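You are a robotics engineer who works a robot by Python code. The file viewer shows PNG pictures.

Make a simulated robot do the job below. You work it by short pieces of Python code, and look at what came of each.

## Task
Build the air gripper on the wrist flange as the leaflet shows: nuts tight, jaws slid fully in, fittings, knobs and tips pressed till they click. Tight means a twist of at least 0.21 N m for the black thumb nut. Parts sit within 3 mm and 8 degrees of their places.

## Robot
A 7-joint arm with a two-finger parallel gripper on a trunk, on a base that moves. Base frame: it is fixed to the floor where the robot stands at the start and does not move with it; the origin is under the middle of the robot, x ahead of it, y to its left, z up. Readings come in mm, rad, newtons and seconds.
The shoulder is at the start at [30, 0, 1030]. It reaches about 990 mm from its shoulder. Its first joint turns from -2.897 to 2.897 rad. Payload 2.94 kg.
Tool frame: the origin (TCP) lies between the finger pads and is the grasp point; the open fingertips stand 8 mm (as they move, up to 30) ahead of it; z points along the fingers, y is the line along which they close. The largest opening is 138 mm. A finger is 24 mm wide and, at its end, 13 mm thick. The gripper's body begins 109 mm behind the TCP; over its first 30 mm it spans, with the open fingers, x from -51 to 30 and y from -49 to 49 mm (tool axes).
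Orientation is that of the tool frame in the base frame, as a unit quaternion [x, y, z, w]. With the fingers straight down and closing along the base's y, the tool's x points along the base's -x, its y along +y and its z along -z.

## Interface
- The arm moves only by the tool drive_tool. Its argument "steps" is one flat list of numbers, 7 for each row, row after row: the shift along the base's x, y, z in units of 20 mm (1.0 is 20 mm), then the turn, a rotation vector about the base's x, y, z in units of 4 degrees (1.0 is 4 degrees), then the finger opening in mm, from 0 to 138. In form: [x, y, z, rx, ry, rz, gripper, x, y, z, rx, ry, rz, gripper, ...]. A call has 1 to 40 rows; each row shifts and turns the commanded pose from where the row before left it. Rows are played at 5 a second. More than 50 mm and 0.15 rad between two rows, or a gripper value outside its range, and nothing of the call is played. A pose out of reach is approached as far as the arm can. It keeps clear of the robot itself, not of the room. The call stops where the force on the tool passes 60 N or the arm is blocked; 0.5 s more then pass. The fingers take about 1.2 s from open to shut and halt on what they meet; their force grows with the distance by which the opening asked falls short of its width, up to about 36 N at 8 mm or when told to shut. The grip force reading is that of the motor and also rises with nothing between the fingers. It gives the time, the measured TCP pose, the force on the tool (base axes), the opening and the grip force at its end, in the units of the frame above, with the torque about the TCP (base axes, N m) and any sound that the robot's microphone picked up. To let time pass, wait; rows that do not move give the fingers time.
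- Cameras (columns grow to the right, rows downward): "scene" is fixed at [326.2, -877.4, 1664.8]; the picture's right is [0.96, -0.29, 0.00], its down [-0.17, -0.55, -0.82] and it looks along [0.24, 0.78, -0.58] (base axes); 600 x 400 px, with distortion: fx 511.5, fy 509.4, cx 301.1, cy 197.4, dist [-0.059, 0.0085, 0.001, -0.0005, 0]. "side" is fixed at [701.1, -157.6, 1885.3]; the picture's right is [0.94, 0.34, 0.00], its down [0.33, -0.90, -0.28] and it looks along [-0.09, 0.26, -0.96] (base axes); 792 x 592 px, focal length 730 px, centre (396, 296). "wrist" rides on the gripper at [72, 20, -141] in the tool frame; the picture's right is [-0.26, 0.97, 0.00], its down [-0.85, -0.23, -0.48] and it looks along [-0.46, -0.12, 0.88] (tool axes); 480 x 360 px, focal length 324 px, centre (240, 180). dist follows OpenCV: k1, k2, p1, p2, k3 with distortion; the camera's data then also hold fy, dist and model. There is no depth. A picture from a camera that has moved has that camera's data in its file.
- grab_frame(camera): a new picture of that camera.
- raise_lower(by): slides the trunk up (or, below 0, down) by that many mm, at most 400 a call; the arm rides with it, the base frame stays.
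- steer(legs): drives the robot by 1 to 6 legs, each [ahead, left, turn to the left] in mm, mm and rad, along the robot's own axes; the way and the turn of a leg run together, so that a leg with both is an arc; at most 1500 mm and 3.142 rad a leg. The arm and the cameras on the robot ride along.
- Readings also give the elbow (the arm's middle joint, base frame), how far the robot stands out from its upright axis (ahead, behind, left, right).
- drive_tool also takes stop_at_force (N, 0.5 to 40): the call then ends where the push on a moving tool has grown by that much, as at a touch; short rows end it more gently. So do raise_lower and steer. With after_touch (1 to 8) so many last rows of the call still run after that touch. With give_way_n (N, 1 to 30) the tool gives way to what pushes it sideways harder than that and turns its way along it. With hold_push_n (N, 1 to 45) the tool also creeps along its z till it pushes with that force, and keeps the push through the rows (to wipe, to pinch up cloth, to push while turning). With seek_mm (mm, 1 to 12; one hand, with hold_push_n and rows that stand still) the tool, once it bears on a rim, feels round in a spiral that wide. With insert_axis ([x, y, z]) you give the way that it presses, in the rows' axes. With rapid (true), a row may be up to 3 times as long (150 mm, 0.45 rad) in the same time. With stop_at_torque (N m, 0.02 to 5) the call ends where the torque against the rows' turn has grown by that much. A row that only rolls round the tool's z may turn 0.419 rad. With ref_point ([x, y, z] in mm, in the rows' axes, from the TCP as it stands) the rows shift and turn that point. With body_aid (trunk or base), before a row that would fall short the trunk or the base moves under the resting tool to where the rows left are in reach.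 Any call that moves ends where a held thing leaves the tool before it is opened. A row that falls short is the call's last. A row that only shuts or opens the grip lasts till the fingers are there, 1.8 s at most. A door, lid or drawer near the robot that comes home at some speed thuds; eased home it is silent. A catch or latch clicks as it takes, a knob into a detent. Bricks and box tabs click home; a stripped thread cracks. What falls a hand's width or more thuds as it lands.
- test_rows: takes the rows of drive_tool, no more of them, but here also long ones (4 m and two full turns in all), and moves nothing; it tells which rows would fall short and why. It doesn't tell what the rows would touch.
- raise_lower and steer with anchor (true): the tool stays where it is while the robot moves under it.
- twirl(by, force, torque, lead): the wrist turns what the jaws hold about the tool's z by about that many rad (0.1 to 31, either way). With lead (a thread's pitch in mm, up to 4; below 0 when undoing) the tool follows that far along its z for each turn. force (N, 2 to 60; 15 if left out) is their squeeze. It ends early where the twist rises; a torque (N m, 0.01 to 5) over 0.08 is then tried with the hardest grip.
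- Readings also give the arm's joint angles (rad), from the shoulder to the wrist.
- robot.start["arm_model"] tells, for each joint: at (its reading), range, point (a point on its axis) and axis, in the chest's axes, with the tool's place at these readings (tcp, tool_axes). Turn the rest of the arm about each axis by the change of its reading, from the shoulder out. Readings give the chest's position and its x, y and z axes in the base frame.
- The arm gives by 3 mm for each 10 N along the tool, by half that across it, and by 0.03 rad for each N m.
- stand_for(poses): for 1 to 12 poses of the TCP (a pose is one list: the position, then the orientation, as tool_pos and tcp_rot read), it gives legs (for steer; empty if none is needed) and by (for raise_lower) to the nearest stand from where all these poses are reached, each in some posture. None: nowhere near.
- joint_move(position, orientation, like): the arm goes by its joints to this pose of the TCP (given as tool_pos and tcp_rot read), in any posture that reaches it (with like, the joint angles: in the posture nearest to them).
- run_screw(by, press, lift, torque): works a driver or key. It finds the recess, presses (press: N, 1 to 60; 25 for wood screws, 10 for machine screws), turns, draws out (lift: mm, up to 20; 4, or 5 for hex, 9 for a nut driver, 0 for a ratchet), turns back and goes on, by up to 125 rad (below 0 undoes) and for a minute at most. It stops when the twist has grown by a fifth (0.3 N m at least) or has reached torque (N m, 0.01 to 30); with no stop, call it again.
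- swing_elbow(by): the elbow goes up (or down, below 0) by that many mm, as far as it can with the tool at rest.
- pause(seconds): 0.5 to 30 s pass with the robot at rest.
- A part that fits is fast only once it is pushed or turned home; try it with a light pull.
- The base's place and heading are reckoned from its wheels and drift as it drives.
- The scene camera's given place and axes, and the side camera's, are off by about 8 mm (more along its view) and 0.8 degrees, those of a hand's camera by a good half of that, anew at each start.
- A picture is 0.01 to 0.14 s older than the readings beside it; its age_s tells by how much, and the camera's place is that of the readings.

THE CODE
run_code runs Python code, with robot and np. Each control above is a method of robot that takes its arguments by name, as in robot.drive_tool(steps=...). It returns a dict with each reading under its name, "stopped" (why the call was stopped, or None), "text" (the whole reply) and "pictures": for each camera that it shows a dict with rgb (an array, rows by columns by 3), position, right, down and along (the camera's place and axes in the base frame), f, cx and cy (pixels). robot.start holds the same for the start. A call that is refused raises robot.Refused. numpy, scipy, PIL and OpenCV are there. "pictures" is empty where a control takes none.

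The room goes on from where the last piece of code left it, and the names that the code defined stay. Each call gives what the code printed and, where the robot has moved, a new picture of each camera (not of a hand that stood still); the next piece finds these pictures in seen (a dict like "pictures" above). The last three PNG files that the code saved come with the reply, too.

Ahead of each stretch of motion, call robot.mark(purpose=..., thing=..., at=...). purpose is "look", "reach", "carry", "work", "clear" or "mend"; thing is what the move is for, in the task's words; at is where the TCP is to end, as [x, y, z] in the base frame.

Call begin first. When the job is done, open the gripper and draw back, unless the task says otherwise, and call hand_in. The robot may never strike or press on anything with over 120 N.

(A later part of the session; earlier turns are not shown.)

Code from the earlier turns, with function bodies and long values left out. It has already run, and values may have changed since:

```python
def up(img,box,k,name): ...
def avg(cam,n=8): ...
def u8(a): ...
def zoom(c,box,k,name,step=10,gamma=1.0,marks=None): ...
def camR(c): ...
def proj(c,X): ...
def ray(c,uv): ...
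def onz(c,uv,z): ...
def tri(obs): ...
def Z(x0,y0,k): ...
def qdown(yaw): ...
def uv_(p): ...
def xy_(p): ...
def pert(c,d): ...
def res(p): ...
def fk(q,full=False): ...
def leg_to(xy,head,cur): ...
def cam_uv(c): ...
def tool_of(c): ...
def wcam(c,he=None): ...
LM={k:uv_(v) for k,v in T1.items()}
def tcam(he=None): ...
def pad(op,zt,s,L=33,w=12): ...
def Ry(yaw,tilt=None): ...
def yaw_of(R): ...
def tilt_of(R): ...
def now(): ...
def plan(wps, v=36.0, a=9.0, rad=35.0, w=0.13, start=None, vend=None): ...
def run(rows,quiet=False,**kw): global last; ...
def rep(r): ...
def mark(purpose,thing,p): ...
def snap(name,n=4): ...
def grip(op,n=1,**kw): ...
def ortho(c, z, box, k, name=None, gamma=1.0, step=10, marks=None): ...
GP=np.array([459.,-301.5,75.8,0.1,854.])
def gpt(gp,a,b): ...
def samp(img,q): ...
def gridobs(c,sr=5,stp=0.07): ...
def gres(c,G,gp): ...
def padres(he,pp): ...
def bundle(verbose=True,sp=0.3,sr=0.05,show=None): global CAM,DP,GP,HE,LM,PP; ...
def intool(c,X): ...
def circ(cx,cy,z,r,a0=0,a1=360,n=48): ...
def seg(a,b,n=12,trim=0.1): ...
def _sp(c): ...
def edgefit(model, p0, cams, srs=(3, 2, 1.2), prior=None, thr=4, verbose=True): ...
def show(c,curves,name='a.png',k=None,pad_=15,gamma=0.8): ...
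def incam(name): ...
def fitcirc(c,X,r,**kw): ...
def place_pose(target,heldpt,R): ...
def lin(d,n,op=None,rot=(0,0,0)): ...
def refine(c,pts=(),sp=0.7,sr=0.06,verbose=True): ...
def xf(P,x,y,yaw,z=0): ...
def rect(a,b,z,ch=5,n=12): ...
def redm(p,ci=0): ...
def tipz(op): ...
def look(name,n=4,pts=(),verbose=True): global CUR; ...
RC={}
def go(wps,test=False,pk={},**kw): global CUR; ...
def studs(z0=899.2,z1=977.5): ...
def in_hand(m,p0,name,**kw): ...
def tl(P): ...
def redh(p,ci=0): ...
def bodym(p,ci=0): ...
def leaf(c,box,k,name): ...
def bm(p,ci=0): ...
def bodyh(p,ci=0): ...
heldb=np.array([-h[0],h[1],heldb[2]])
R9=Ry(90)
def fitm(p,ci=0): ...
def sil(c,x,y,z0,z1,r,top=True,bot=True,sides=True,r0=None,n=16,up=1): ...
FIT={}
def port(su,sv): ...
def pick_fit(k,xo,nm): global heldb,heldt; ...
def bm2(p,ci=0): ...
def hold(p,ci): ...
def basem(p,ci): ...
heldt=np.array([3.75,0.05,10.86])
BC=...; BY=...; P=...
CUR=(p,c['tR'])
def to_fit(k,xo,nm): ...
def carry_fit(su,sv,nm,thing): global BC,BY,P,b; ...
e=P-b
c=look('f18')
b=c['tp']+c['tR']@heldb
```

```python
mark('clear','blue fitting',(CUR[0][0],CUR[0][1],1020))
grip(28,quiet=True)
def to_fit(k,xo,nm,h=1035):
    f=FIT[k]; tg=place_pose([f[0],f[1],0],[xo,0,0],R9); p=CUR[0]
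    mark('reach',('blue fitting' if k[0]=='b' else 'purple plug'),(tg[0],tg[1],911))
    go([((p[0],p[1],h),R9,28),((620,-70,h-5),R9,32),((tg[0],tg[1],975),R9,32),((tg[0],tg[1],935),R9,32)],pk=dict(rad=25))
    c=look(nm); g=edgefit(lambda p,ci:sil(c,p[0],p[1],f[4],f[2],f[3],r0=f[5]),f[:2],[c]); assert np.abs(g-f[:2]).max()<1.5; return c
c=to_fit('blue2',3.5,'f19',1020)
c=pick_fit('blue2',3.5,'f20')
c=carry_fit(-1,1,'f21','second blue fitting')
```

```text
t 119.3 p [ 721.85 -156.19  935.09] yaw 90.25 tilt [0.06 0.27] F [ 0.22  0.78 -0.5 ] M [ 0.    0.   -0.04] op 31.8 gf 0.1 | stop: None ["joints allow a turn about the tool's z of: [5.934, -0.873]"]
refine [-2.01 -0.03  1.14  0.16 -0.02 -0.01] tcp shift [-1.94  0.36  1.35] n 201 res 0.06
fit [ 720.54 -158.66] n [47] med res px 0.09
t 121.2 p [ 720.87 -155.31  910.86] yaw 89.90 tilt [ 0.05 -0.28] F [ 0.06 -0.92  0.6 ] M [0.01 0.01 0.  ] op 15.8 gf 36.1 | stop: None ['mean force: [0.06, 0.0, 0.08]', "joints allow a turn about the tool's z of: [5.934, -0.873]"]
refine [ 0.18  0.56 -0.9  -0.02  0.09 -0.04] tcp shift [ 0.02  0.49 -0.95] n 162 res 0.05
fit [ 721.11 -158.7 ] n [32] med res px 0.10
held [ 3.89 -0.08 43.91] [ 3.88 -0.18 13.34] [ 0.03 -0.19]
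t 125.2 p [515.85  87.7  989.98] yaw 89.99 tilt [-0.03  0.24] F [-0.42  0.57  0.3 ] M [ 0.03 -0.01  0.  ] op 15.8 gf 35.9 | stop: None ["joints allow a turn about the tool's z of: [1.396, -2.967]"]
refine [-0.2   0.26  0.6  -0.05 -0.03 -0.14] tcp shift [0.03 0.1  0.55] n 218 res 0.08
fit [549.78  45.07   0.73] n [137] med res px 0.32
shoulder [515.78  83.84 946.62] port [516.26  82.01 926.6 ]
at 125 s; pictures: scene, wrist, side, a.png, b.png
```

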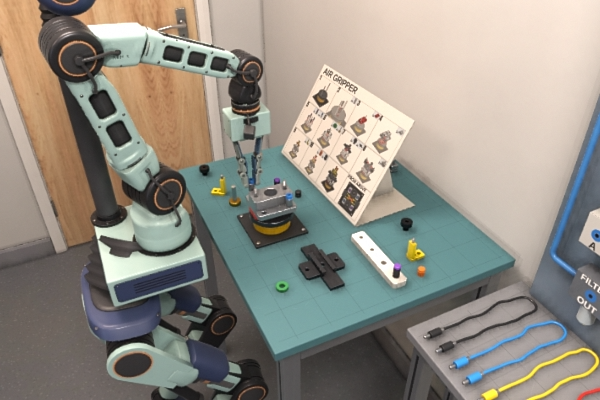

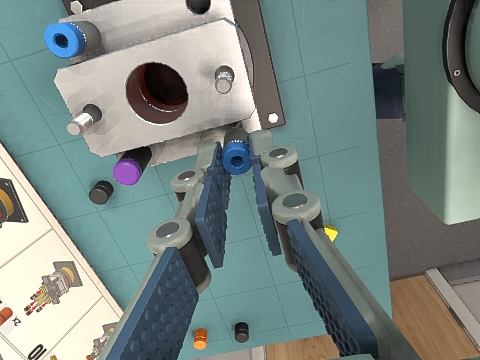

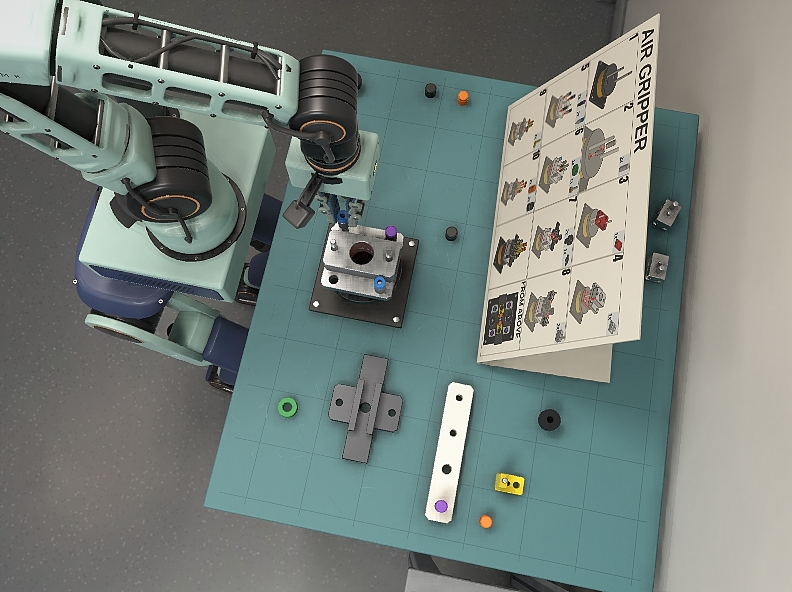

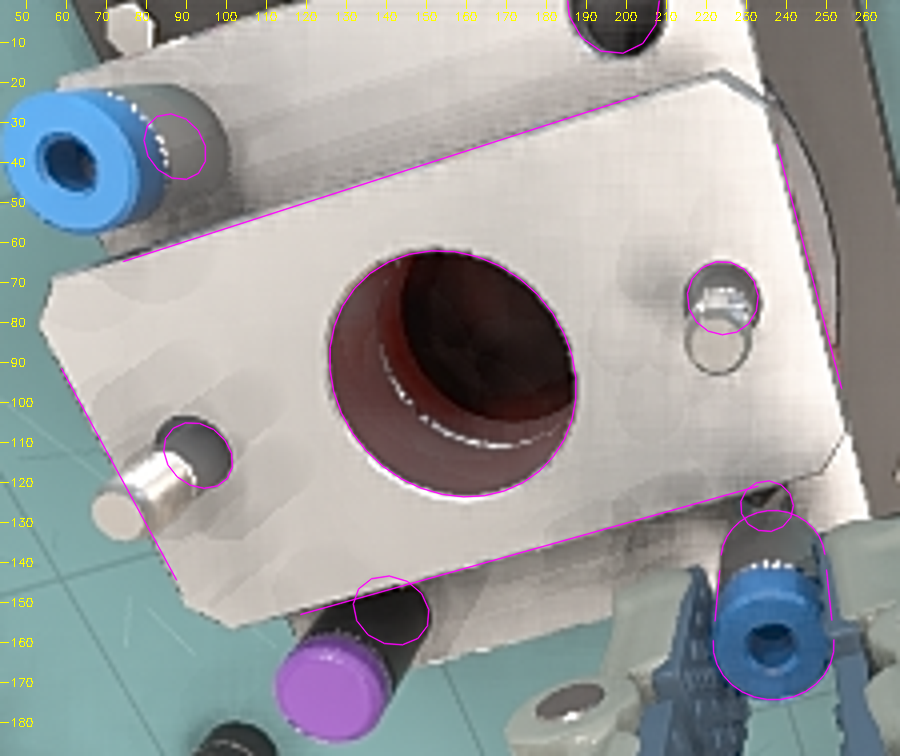

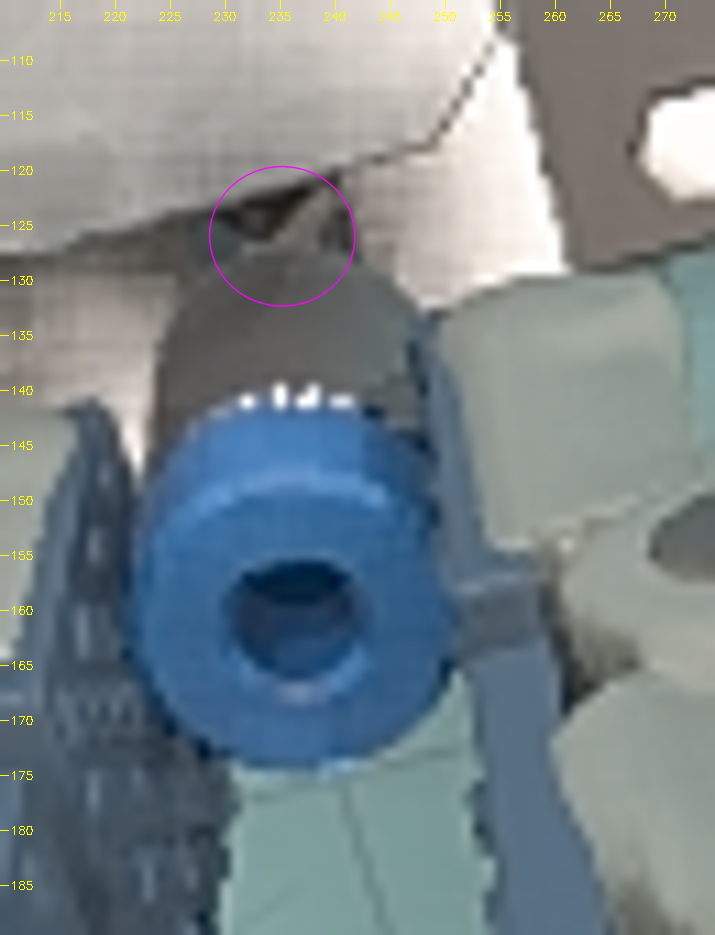

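```python
def seat(P,nm,d1=4,d2=20,F=8,g1=.6):
    global b
    e=P-b
    run(lin([e[0]*g1,e[1]*g1,-d1],2),quiet=True)
    c=look(nm+'a'); b=c['tp']+c['tR']@heldb; e=P-b; print('at',b,e)
    run(lin([e[0]*.7,e[1]*.7,-1],1)+lin([0,0,-d2],int(np.ceil(d2/2.5))),stop_at_force=F)
    c=look(nm+'b'); b=c['tp']+c['tR']@heldb; print('at',b); return c
c=seat(P,'f22',F=6)
```

```text
refine [-0.25  0.69 -0.23 -0.05 -0.03 -0.07] tcp shift [-0.08  0.55 -0.28] n 220 res 0.08
at [516.84  82.75 943.37] [ -0.58  -0.74 -16.77]
t 128.4 p [516.25  85.17 972.44] yaw 89.86 tilt [-0.1   0.09] F [ 1.07 -0.26  0.5 ] M [ 0.02 -0.01 -0.05] op 15.8 gf 35.7 | stop: stopped in row 9: the force on the tool changed by as much as was asked; the commanded pose now lies on the row's line, as far along as the tool got ["joints allow a turn about the tool's z of: [1.396, -2.793]", 'heard: snap', "stopped in row 9: the force on the tool changed by as much as was asked; the commanded pose now lies on the row's line, as far along as the tool got"]
refine [ 0.2   0.6  -0.16  0.01  0.01 -0.02] tcp shift [ 0.19  0.62 -0.15] n 219 res 0.07
at [516.43  81.83 928.39]
at 128 s; pictures: scene, wrist, side
```

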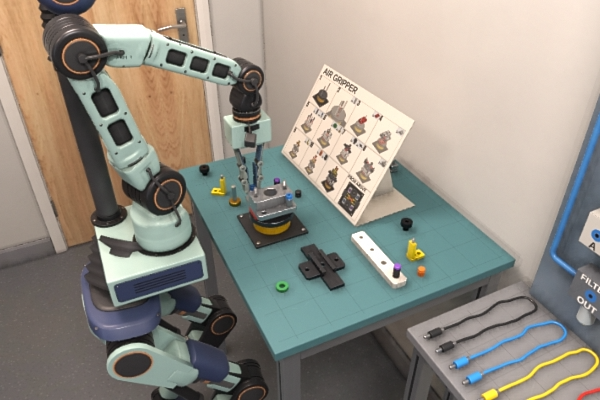

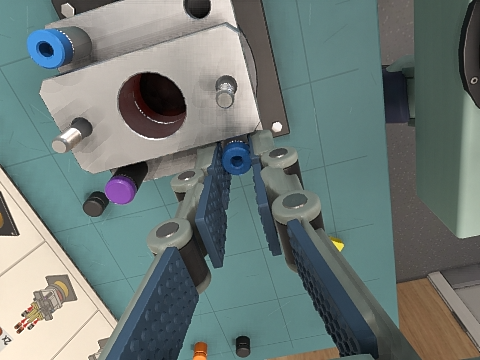

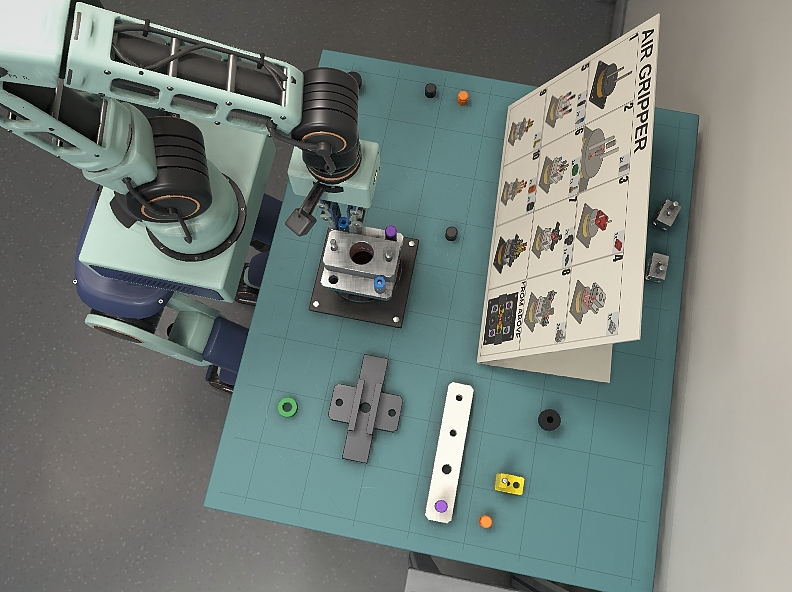

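```python
def pull(thing,d=1.2):
    global CUR
    mark('work',thing,CUR[0]); run(lin([0,0,d],1)+lin([0,0,0],3)); CUR=(CUR[0]+[0,0,d],CUR[1]); return last['mean force'][2]
fz=pull('second blue fitting')
if fz<-1.2:
    mark('clear','second blue fitting',(CUR[0][0],CUR[0][1],1035))
    grip(28,quiet=True)
    c=to_fit('pur2',-3.5,'f23',1035)
    c=pick_fit('pur2',-3.5,'f24')
    c=carry_fit(-1,-1,'f25','second purple plug')
```

```text
t 129.2 p [516.26  85.15 972.58] yaw 89.87 tilt [-0.07  0.11] F [ 0.06  0.4  -2.7 ] M [ 0.02 -0.06  0.01] op 15.8 gf 35.9 | stop: None ['mean force: [0.23, -0.11, -3.26]', "joints allow a turn about the tool's z of: [1.396, -2.793]"]
t 134.0 p [ 720.67 -262.62  932.97] yaw 90.13 tilt [-0.01  0.08] F [ 0.58 -0.19 -0.9 ] M [-0.05  0.02  0.01] op 32.2 gf 0.0 | stop: None ["joints allow a turn about the tool's z of: [5.934, -0.524]"]
refine [-0.72  0.34  1.13  0.01 -0.05 -0.04] tcp shift [-0.54  0.36  1.17] n 255 res 0.08
fit [ 720.75 -258.48] n [48] med res px 0.10
t 135.7 p [ 720.64 -262.09  910.65] yaw 90.15 tilt [ 0.11 -0.03] F [-0.62 -0.11  0.2 ] M [-0.01 -0.01  0.03] op 16.0 gf 35.8 | stop: None ['mean force: [-0.07, -0.22, 0.15]', "joints allow a turn about the tool's z of: [5.934, -0.698]"]
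refine [-0.24  1.49 -0.08 -0.11  0.08 -0.03] tcp shift [-0.38  1.21 -0.24] n 216 res 0.08
fit [ 720.32 -258.58] n [29] med res px 0.28
held [-2.3  -0.1  44.41] [-2.3  -0.07 13.39] [-0.    0.05]
t 139.3 p [517.63   2.22 990.97] yaw 90.18 tilt [0.07 0.07] F [ 0.07 -0.21 -0.4 ] M [-0.02  0.02 -0.02] op 16.0 gf 35.6 | stop: None ["joints allow a turn about the tool's z of: [1.396, -2.443]"]
refine [-0.18  0.27  0.52 -0.05 -0.04 -0.04] tcp shift [-0.03  0.14  0.48] n 262 res 0.08
fit [549.57  45.15  -0.29] n [111] med res px 0.35
shoulder [517.67   4.68 947.04] port [516.34   7.94 926.6 ]
at 139 s; pictures: scene, wrist, side, a.png, b.png
```

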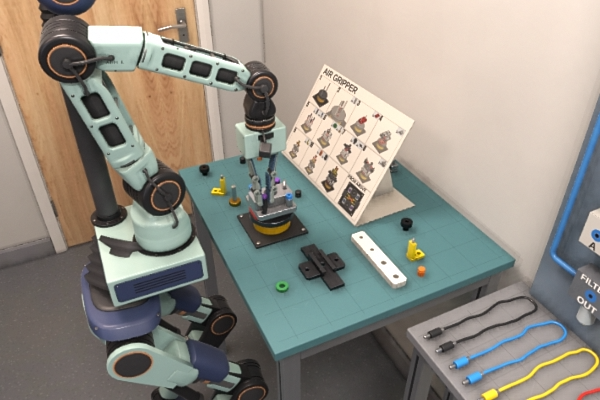

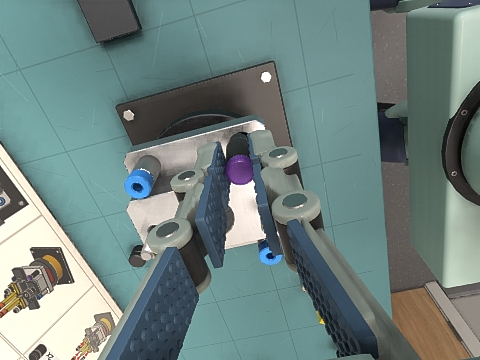

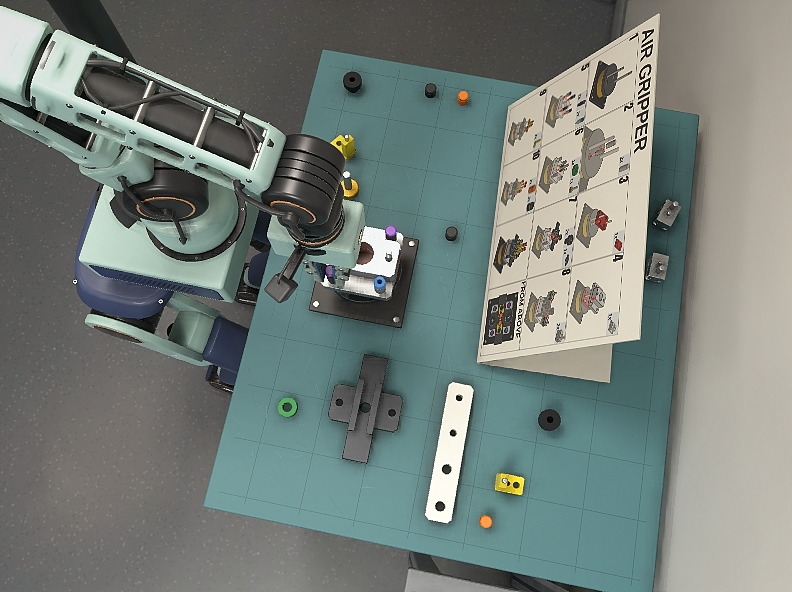

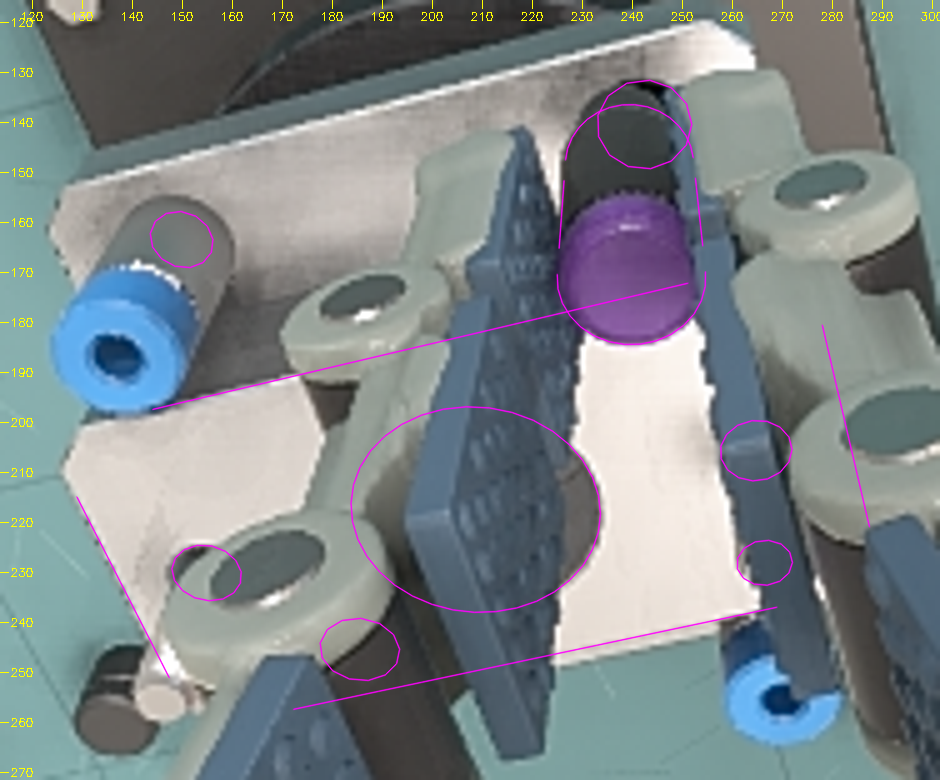

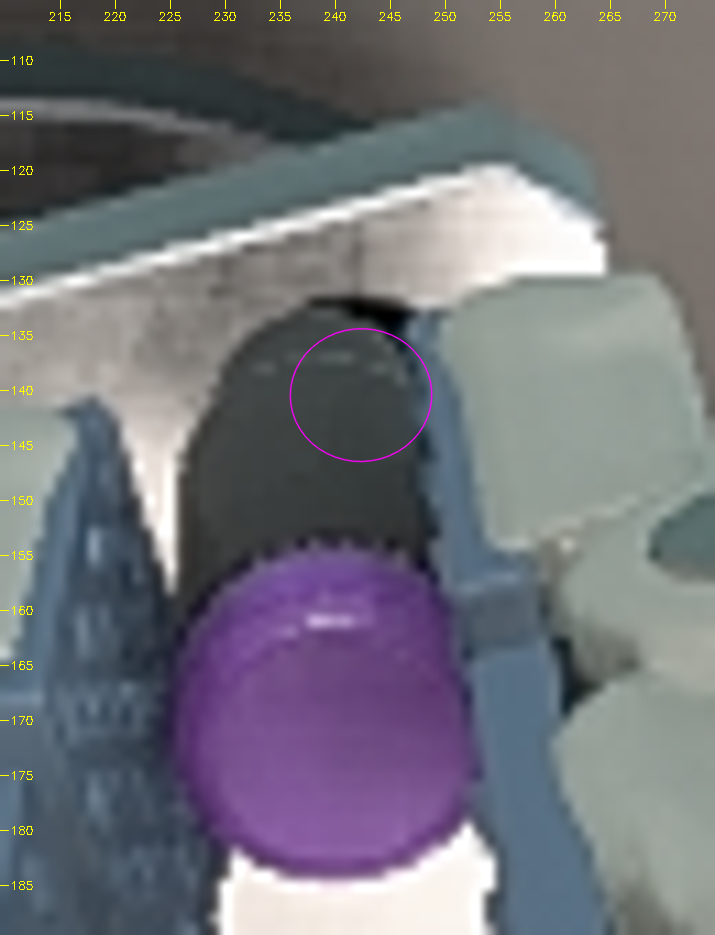

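```python
def basev(p,ci=0):
    x,y,yaw=p
    return [xf(q,x,y,yaw,0) for q in [seg((-42,-49,926.6),(42,-49,926.6),30,0),seg((50,-42,926.6),(50,-36,926.6),4,0),seg((50,-18,952.5),(50,18,952.5),10,0),seg((-42,25.9,952.5),(-30,25.9,952.5),6,0)]]
for nm in('f16','f17','f18','f25'):
    q=edgefit(basev,[*BC,0.3],[RC[nm]],prior=[1,1,1]); print(nm,xf(np.array([-33.04,-37.37,0]),*q))
P=np.r_[xf(np.array([-33.04,-37.37,0]),*q)[:2]*.5+P[:2]*.5,926.6]; print(P)
c=seat(P,'f26',F=12,g1=.75,d2=22)
```

```text
fit [549.55  45.52   0.41] n [45] med res px 0.09
f16 [516.77   7.91   0.  ]
fit [549.61  45.53   0.44] n [47] med res px 0.10
f17 [516.86   7.91   0.  ]
fit [549.39  45.4    0.19] n [49] med res px 0.10
f18 [516.47   7.92   0.  ]
fit [549.56  45.     0.06] n [46] med res px 0.08
f25 [516.56   7.59   0.  ]
[516.45   7.77 926.6 ]
refine [ 0.64  0.29  0.93 -0.1  -0.09  0.04] tcp shift [0.82 0.05 0.83] n 254 res 0.09
at [517.66   6.9  943.54] [ -1.21   0.87 -16.94]
t 142.6 p [516.45   5.35 972.99] yaw 90.14 tilt [-0.02 -0.05] F [ 0.68 -0.2   0.9 ] M [-0.   -0.01  0.  ] op 16.0 gf 35.0 | stop: stopped in row 10: the force on the tool changed by as much as was asked; the commanded pose now lies on the row's line, as far along as the tool got ["joints allow a turn about the tool's z of: [1.222, -2.443]", "stopped in row 10: the force on the tool changed by as much as was asked; the commanded pose now lies on the row's line, as far along as the tool got"]
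refine [ 0.08  0.15 -0.68  0.03  0.01 -0.02] tcp shift [ 0.09  0.23 -0.64] n 236 res 0.09
at [516.67   7.89 927.95]
at 143 s; pictures: scene, wrist, side
```

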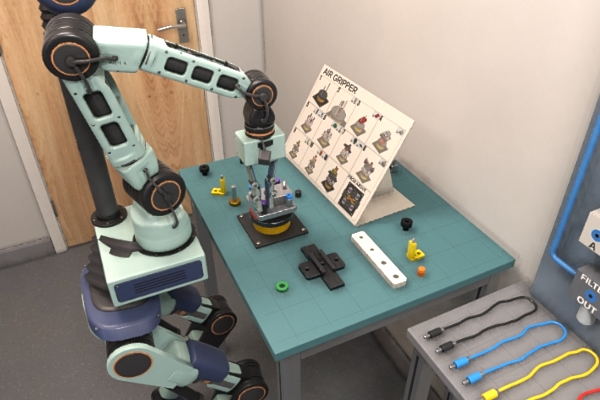

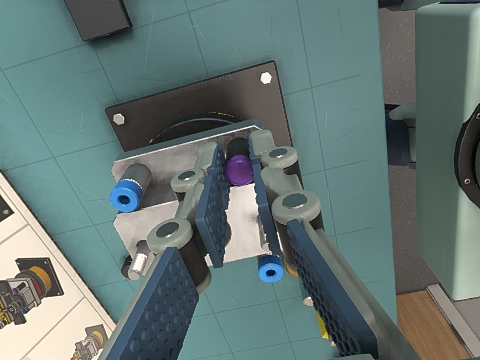

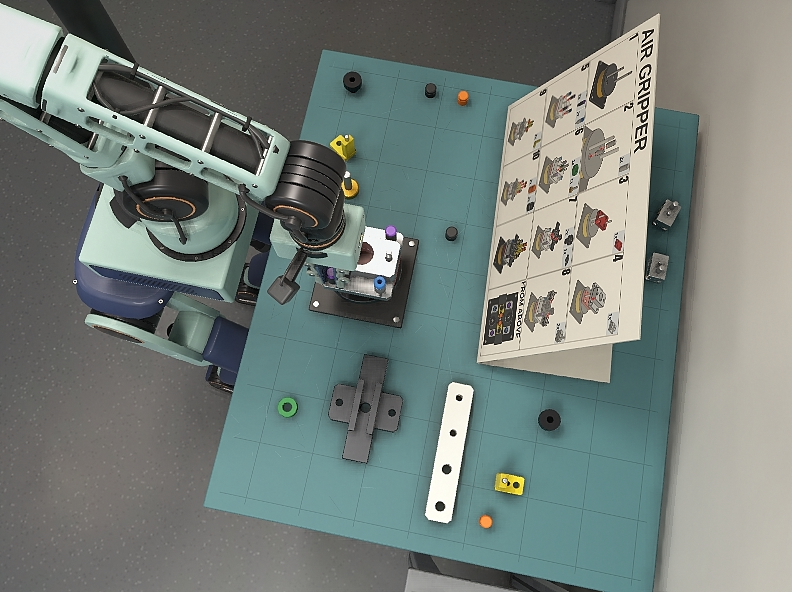

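```python
print(LM['piston'],LM['ring'])
cs=[RC['f3'],RC['f4'],RC['f16'],CAM['side'],RC['f10']]
def pism(p,c):
    x,y,zt,rr_,zd,rd=p
    return sil(c,x,y,zd+8,zt,rr_,bot=False)+sil(c,x,y,GP[4]+.7,zd,rd,sides=False,n=24)
pis=edgefit(lambda p,ci:pism(p,cs[ci]),[*LM['piston'],5,859,15],cs)
show(cs[1],pism(pis,cs[1]),'a.png')
cs=[CAM['w1'],CAM['w2'],CAM['g1'],CAM['side'],CAM['w3'],CAM['w4']]
def ringm(p,c):
    x,y,z,ro,ri=p
    return sil(c,x,y,GP[4]+.5,z-.5,ro,sides=False,n=20)+[circ(x,y,z-.3,ri,n=24)]
rg=edgefit(lambda p,ci:ringm(p,cs[ci]),[*LM['ring'],13.5,6.5],cs)
show(cs[2],ringm(rg,cs[2]),'b.png')
```

```text
[496.33 176.09 906.47] [ 484.14 -168.96  858.15]
fit [496.7  174.67 907.16   5.82 861.79  14.64] n [73, 75, 79, 75, 75] med res px 0.19
fit [ 484.51 -169.41  858.03   13.58    6.72] n [64, 46, 43, 64, 64, 64] med res px 0.20
at 143 s; pictures: a.png, b.png
```

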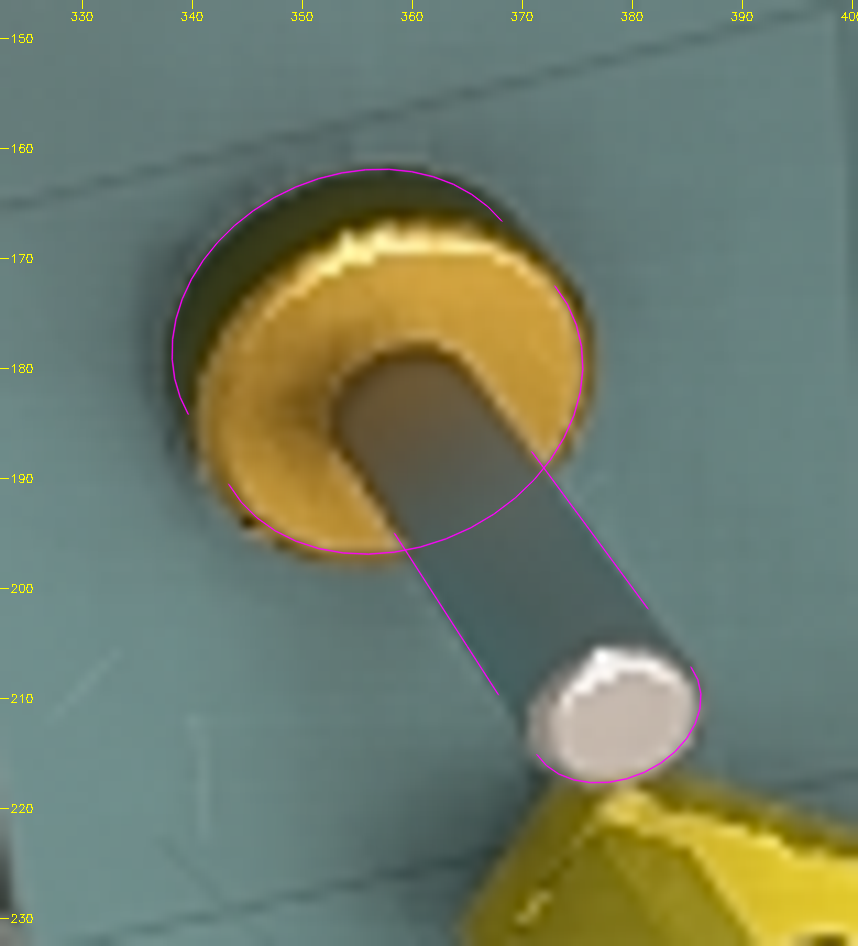

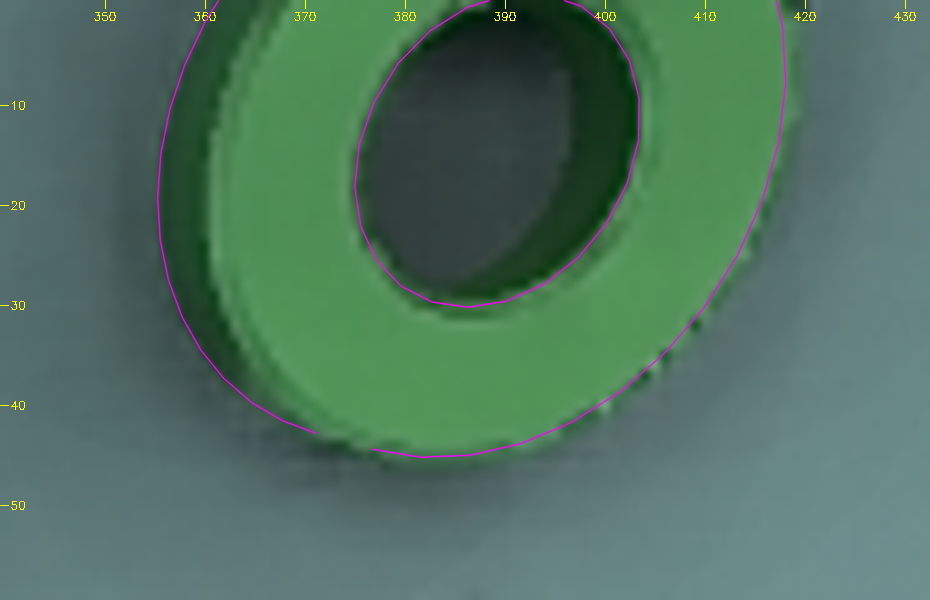

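```python
p=CUR[0]
mark('clear','second purple plug',(p[0],p[1],1025))
grip(28,quiet=True)
mark('reach','piston',(pis[0],pis[1],925))
wp=[((p[0],p[1],1028),R9,28),((pis[0],pis[1],1028),Ry(70),28),((pis[0],pis[1],950),Ry(70),28)]
go(wp,test=True)
go(wp,pk=dict(rad=22)); print(last['joint angles'])
c=look('p1'); g=edgefit(lambda p,ci:pism(np.r_[p[:2],pis[2:5],p[2]],c),[*pis[:2],14.9],[c]); show(c,pism(np.r_[g[:2],pis[2:5],g[2]],c),'a.png',pad_=25)
```

```text
13 every row is in reach
t 146.3 p [496.34 174.44 949.48] yaw 69.98 tilt [-0.17 -0.09] F [ 0.22 -0.54  0.  ] M [-0.01  0.    0.02] op 27.6 gf 0.1 | stop: None ["joints allow a turn about the tool's z of: [0.349, -3.665]"]
[-0.34, -0.323, 0.079, 2.464, 0.026, 0.998, -0.824]
refine [ 0.47 -0.22  0.03 -0.   -0.06 -0.02] tcp shift [ 0.65 -0.24  0.07] n 223 res 0.08
fit [495.65 174.68  14.64] n [77] med res px 0.24
at 146 s; pictures: scene, wrist, side, a.png
```

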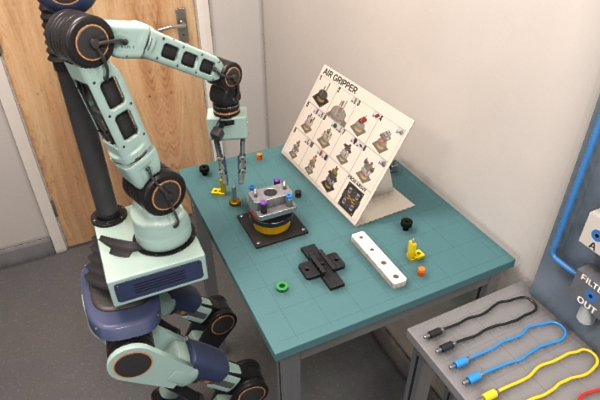

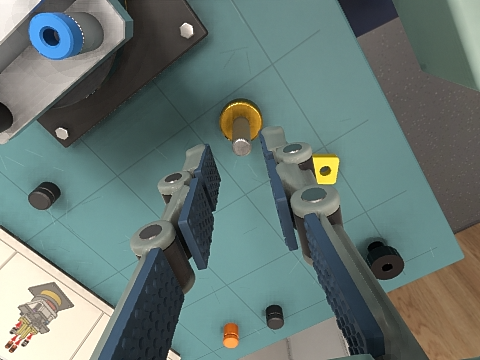

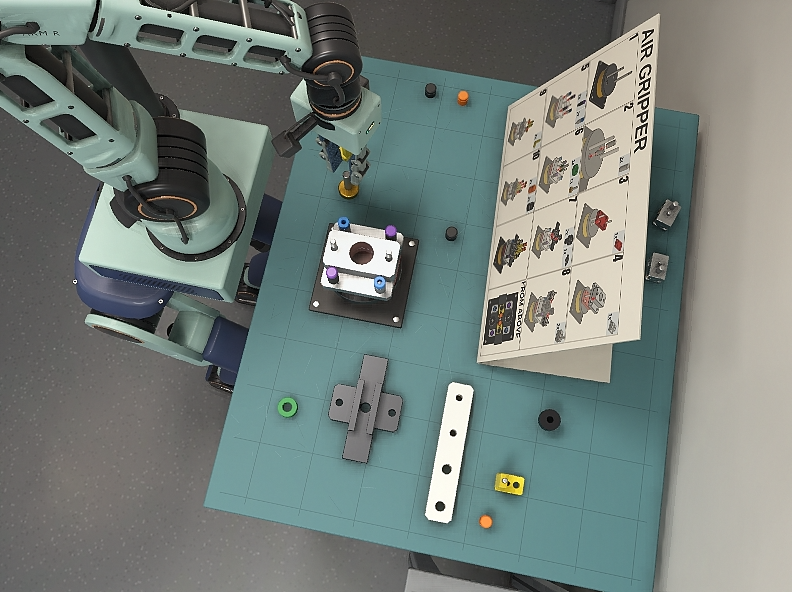

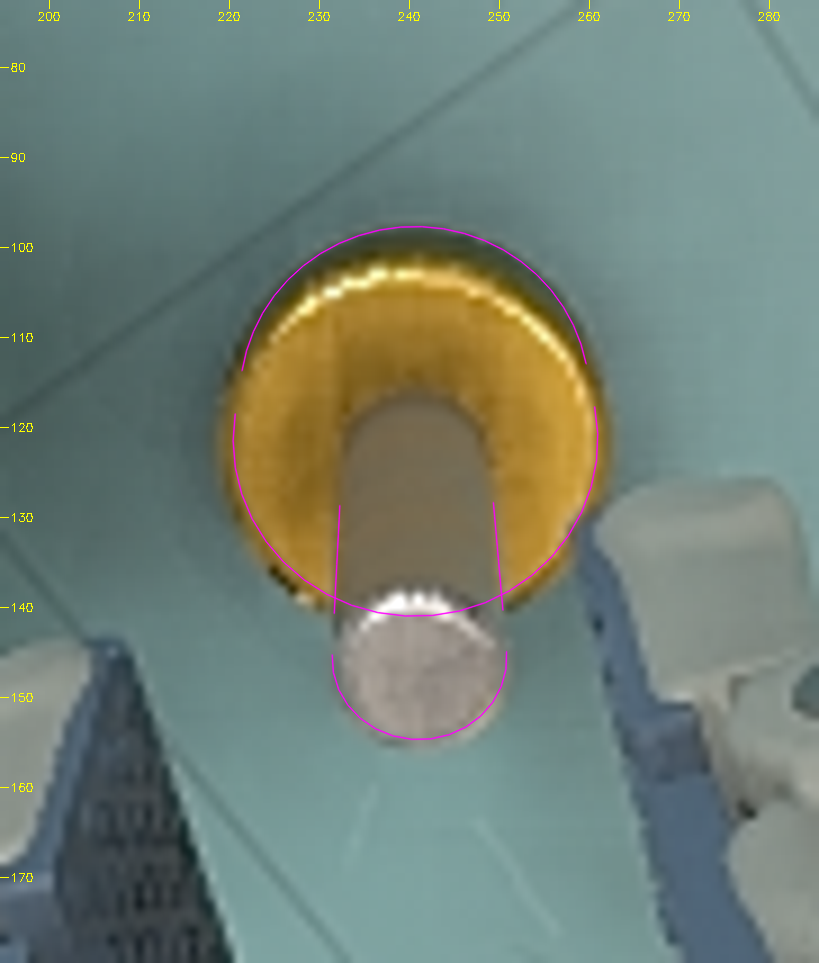

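```python
def pism(p,c):
    x,y,zt,rr_,zd,rd=p
    return sil(c,x,y,zd+8,zt,rr_,bot=False)+sil(c,x,y,GP[4]+1,zd,rd,sides=False,n=24)
pis=edgefit(lambda p,ci:pism(p,[c,RC['f4'],RC['f16'],CAM['side']][ci]),[495.7,175,907.5,5.9,860.5,15.7],[c,RC['f4'],RC['f16'],CAM['side']],srs=(1.2,1))
go([((pis[0],pis[1],925.5),Ry(70),24)],quiet=True); grip(0)
c=look('p2'); g=edgefit(lambda p,ci:sil(c,p[0],p[1],pis[4]+8,pis[2],pis[3],bot=False,sides=False)+[circ(p[0],p[1],GP[4]+1,pis[5],205,280,16)],pis[:2],[c],srs=(2,1.2))
show(c,pism(np.r_[g,pis[2:]],c),'b.png',pad_=25)
heldb=intool(c,[g[0],g[1],GP[4]]); print(heldb,tilt_of(c['tR']))
BC=np.array([549.6,45.25]); Rp=Ry(30); tg=place_pose([*BC,957.5],heldb,Rp); p=c['tp']
mark('carry','piston',(tg[0],tg[1],990))
go([((p[0],p[1],1066),Ry(60),0),((tg[0],tg[1],1070),Rp,0),(tg,Rp,0)],pk=dict(rad=22))
c=look('p3'); bb=edgefit(bm2,[*BC,0.2],[c],prior=[1,1,.5]); b=c['tp']+c['tR']@heldb; print(b,tilt_of(c['tR']))
show(c,bm2(bb)+[circ(b[0],b[1],b[2]+1,pis[5])],'a.png')
```

```text
fit [496.3  175.56 906.18   5.92 858.42  15.66] n [69, 69, 78, 73] med res px 0.15
t 147.9 p [495.41 175.14 926.27] yaw 69.93 tilt [-0.02  0.41] F [-0.07 -0.49 -0.5 ] M [ 0.   -0.05  0.02] op 11.9 gf 35.5 | stop: None ['mean force: [-0.17, -0.09, -0.09]', "joints allow a turn about the tool's z of: [0.175, -3.491]"]
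refine [ 0.47  0.68 -1.11  0.03 -0.09  0.03] tcp shift [ 0.66  0.78 -1.01] n 194 res 0.07
fit [496.04 175.67] n [30] med res px 0.11
[ 0.1  -0.46 75.89] [0.01 0.32]
t 150.8 p [ 547.6    46.12 1033.15] yaw 30.04 tilt [ 0.05 -0.42] F [ 0.2  -0.03 -0.8 ] M [ 0.04 -0.04  0.  ] op 11.9 gf 35.7 | stop: None ["joints allow a turn about the tool's z of: [0.175, -3.665]"]
refine [ 0.07  0.67  0.44 -0.05 -0.01  0.04] tcp shift [0.08 0.6  0.44] n 418 res 0.11
fit [549.29  44.97  -0.4 ] n [121] med res px 0.46
[548.39  46.28 957.69] [ 0.01 -0.43]
at 151 s; pictures: scene, wrist, side, b.png, a.png
```

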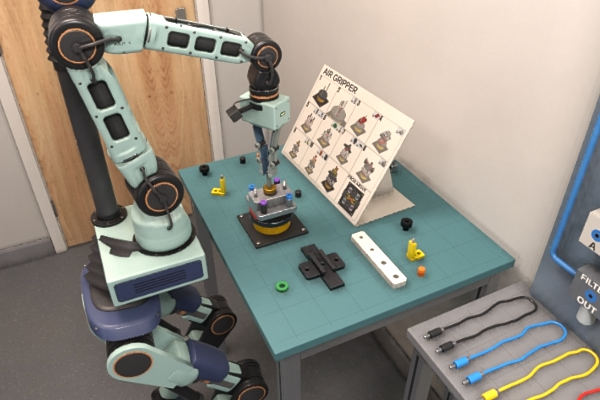

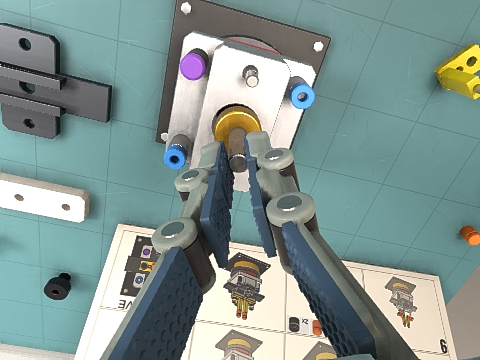

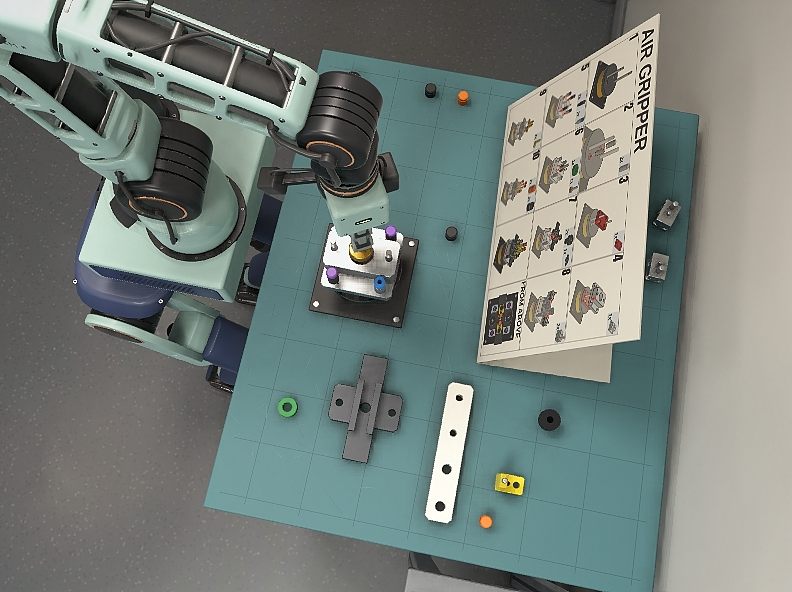

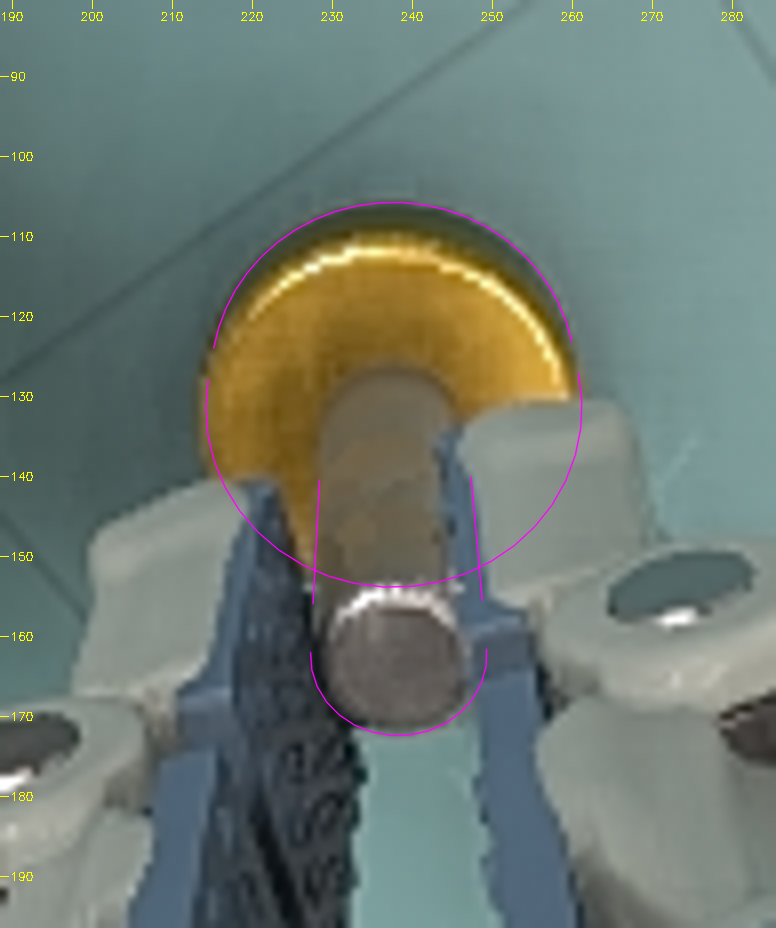

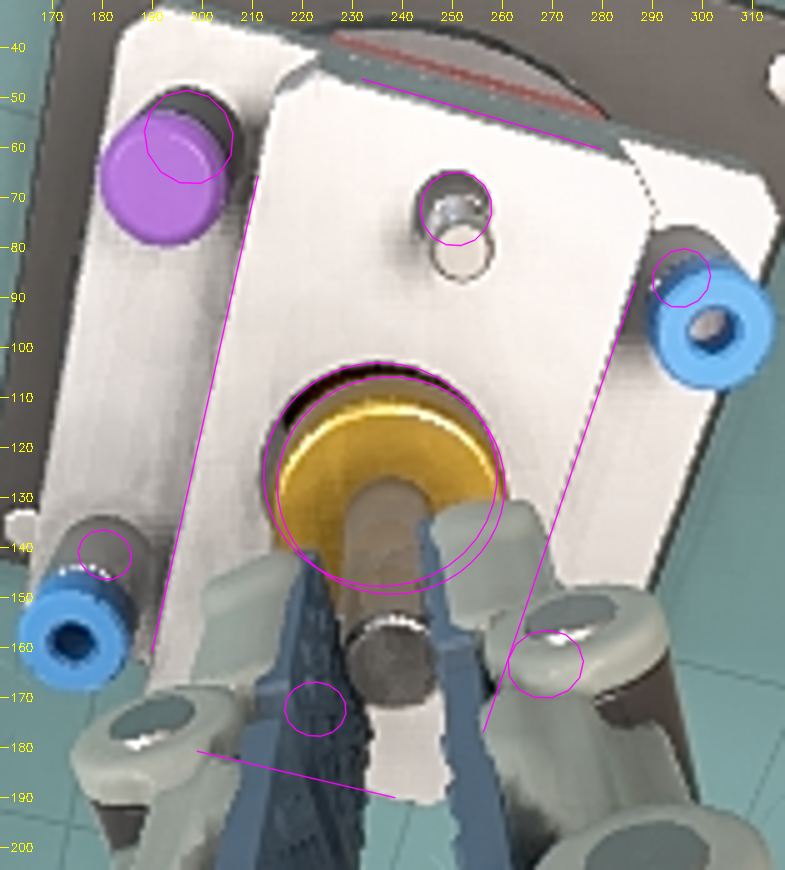

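```python
P=np.array([549.45,45.1,953.4])
e=P-b
run(lin([e[0]*.7,e[1]*.7,-2],2),quiet=True)
c=look('p4'); b=c['tp']+c['tR']@heldb; e=P-b; print('at',b,e)
run(lin([e[0]*.7,e[1]*.7,-1],1)+lin([0,0,-6],3)+lin([0,0,-28],6)+lin([0,0,-12],4),stop_at_force=8)
c=look('p5'); b=c['tp']+c['tR']@heldb; print('at',b)
```

```text
refine [-0.34 -0.16  0.35 -0.03  0.07  0.08] tcp shift [-0.53 -0.13  0.26] n 412 res 0.10
at [549.55  45.69 955.59] [-0.1  -0.59 -2.19]
t 155.0 p [549.58  43.84 988.87] yaw 30.07 tilt [ 0.09 -0.43] F [-0.19 -0.58  1.1 ] M [-0.02 -0.03  0.  ] op 11.9 gf 35.8 | stop: stopped in row 14: the force on the tool changed by as much as was asked; the commanded pose now lies on the row's line, as far along as the tool got ["joints allow a turn about the tool's z of: [0.0, -3.665]", "stopped in row 14: the force on the tool changed by as much as was asked; the commanded pose now lies on the row's line, as far along as the tool got"]
refine [ 0.26  1.04  0.48 -0.06 -0.03  0.01] tcp shift [0.32 0.9  0.5 ] n 330 res 0.10
at [550.64  44.33 913.48]
at 155 s; pictures: scene, wrist, side
```

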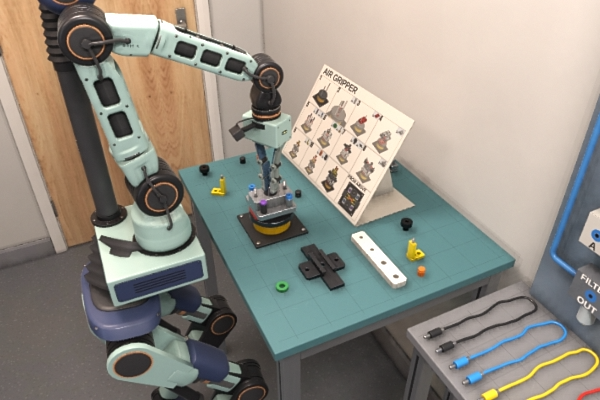

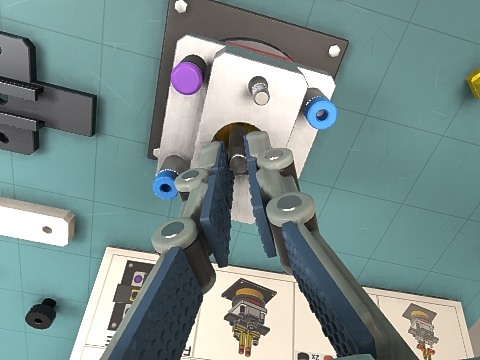

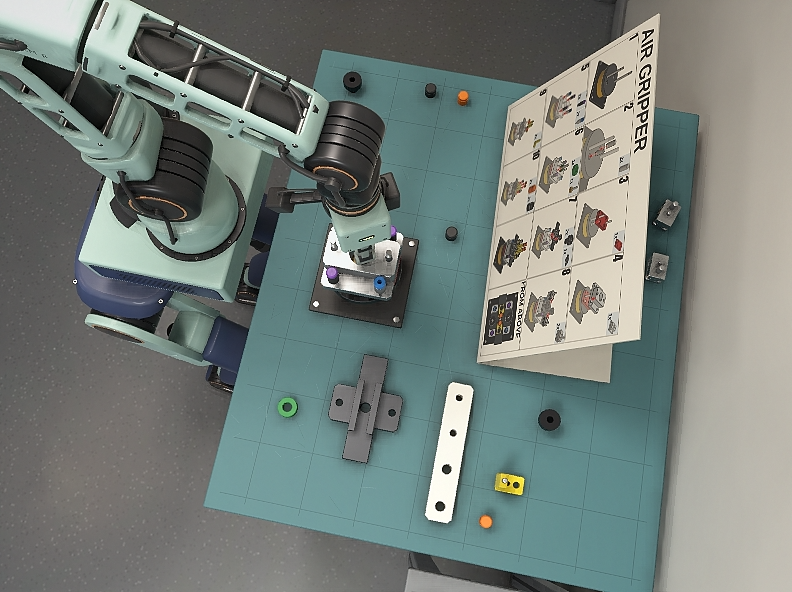

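```python
p=CUR[0]
mark('clear','piston',(p[0],p[1],1025))
grip(24,quiet=True)
mark('reach','green ring',(rg[0],rg[1],882))
Rg=Ry(20)
go([((p[0],p[1],1030),Rp,24),((510,-80,1015),Ry(24),44),((rg[0],rg[1],960),Rg,44),((rg[0],rg[1],908),Rg,44)],pk=dict(rad=22))
c=look('q1'); g=edgefit(lambda p,ci:ringm(np.r_[p[:2],rg[2],p[2:]],c),np.r_[rg[:2],rg[3:]],[c]); show(c,ringm(np.r_[g[:2],rg[2],g[2:]],c),'a.png',pad_=25)
```

```text
t 157.5 p [ 524.35  -38.24 1020.62] yaw 25.87 tilt [0.23 0.03] F [ 0.35 -0.36  1.  ] M [ 0.02 -0.   -0.01] op 44.0 gf 0.1 | stop: stopped in row 8: the arm was blocked (arm near the robot's body); the commanded pose is now the measured one ["joints allow a turn about the tool's z of: [0.0, -3.491]", 'stops so far: 1', "stopped in row 8: the arm was blocked (arm near the robot's body); the commanded pose is now the measured one"]
refine [ 0.12  0.05 -1.34 -0.05 -0.02 -0.06] tcp shift [ 0.19 -0.15 -1.32] n 396 res 0.09
fit [ 484.67 -169.63   13.1     7.09] n [57] med res px 0.13
at 158 s; pictures: scene, wrist, side, a.png
```

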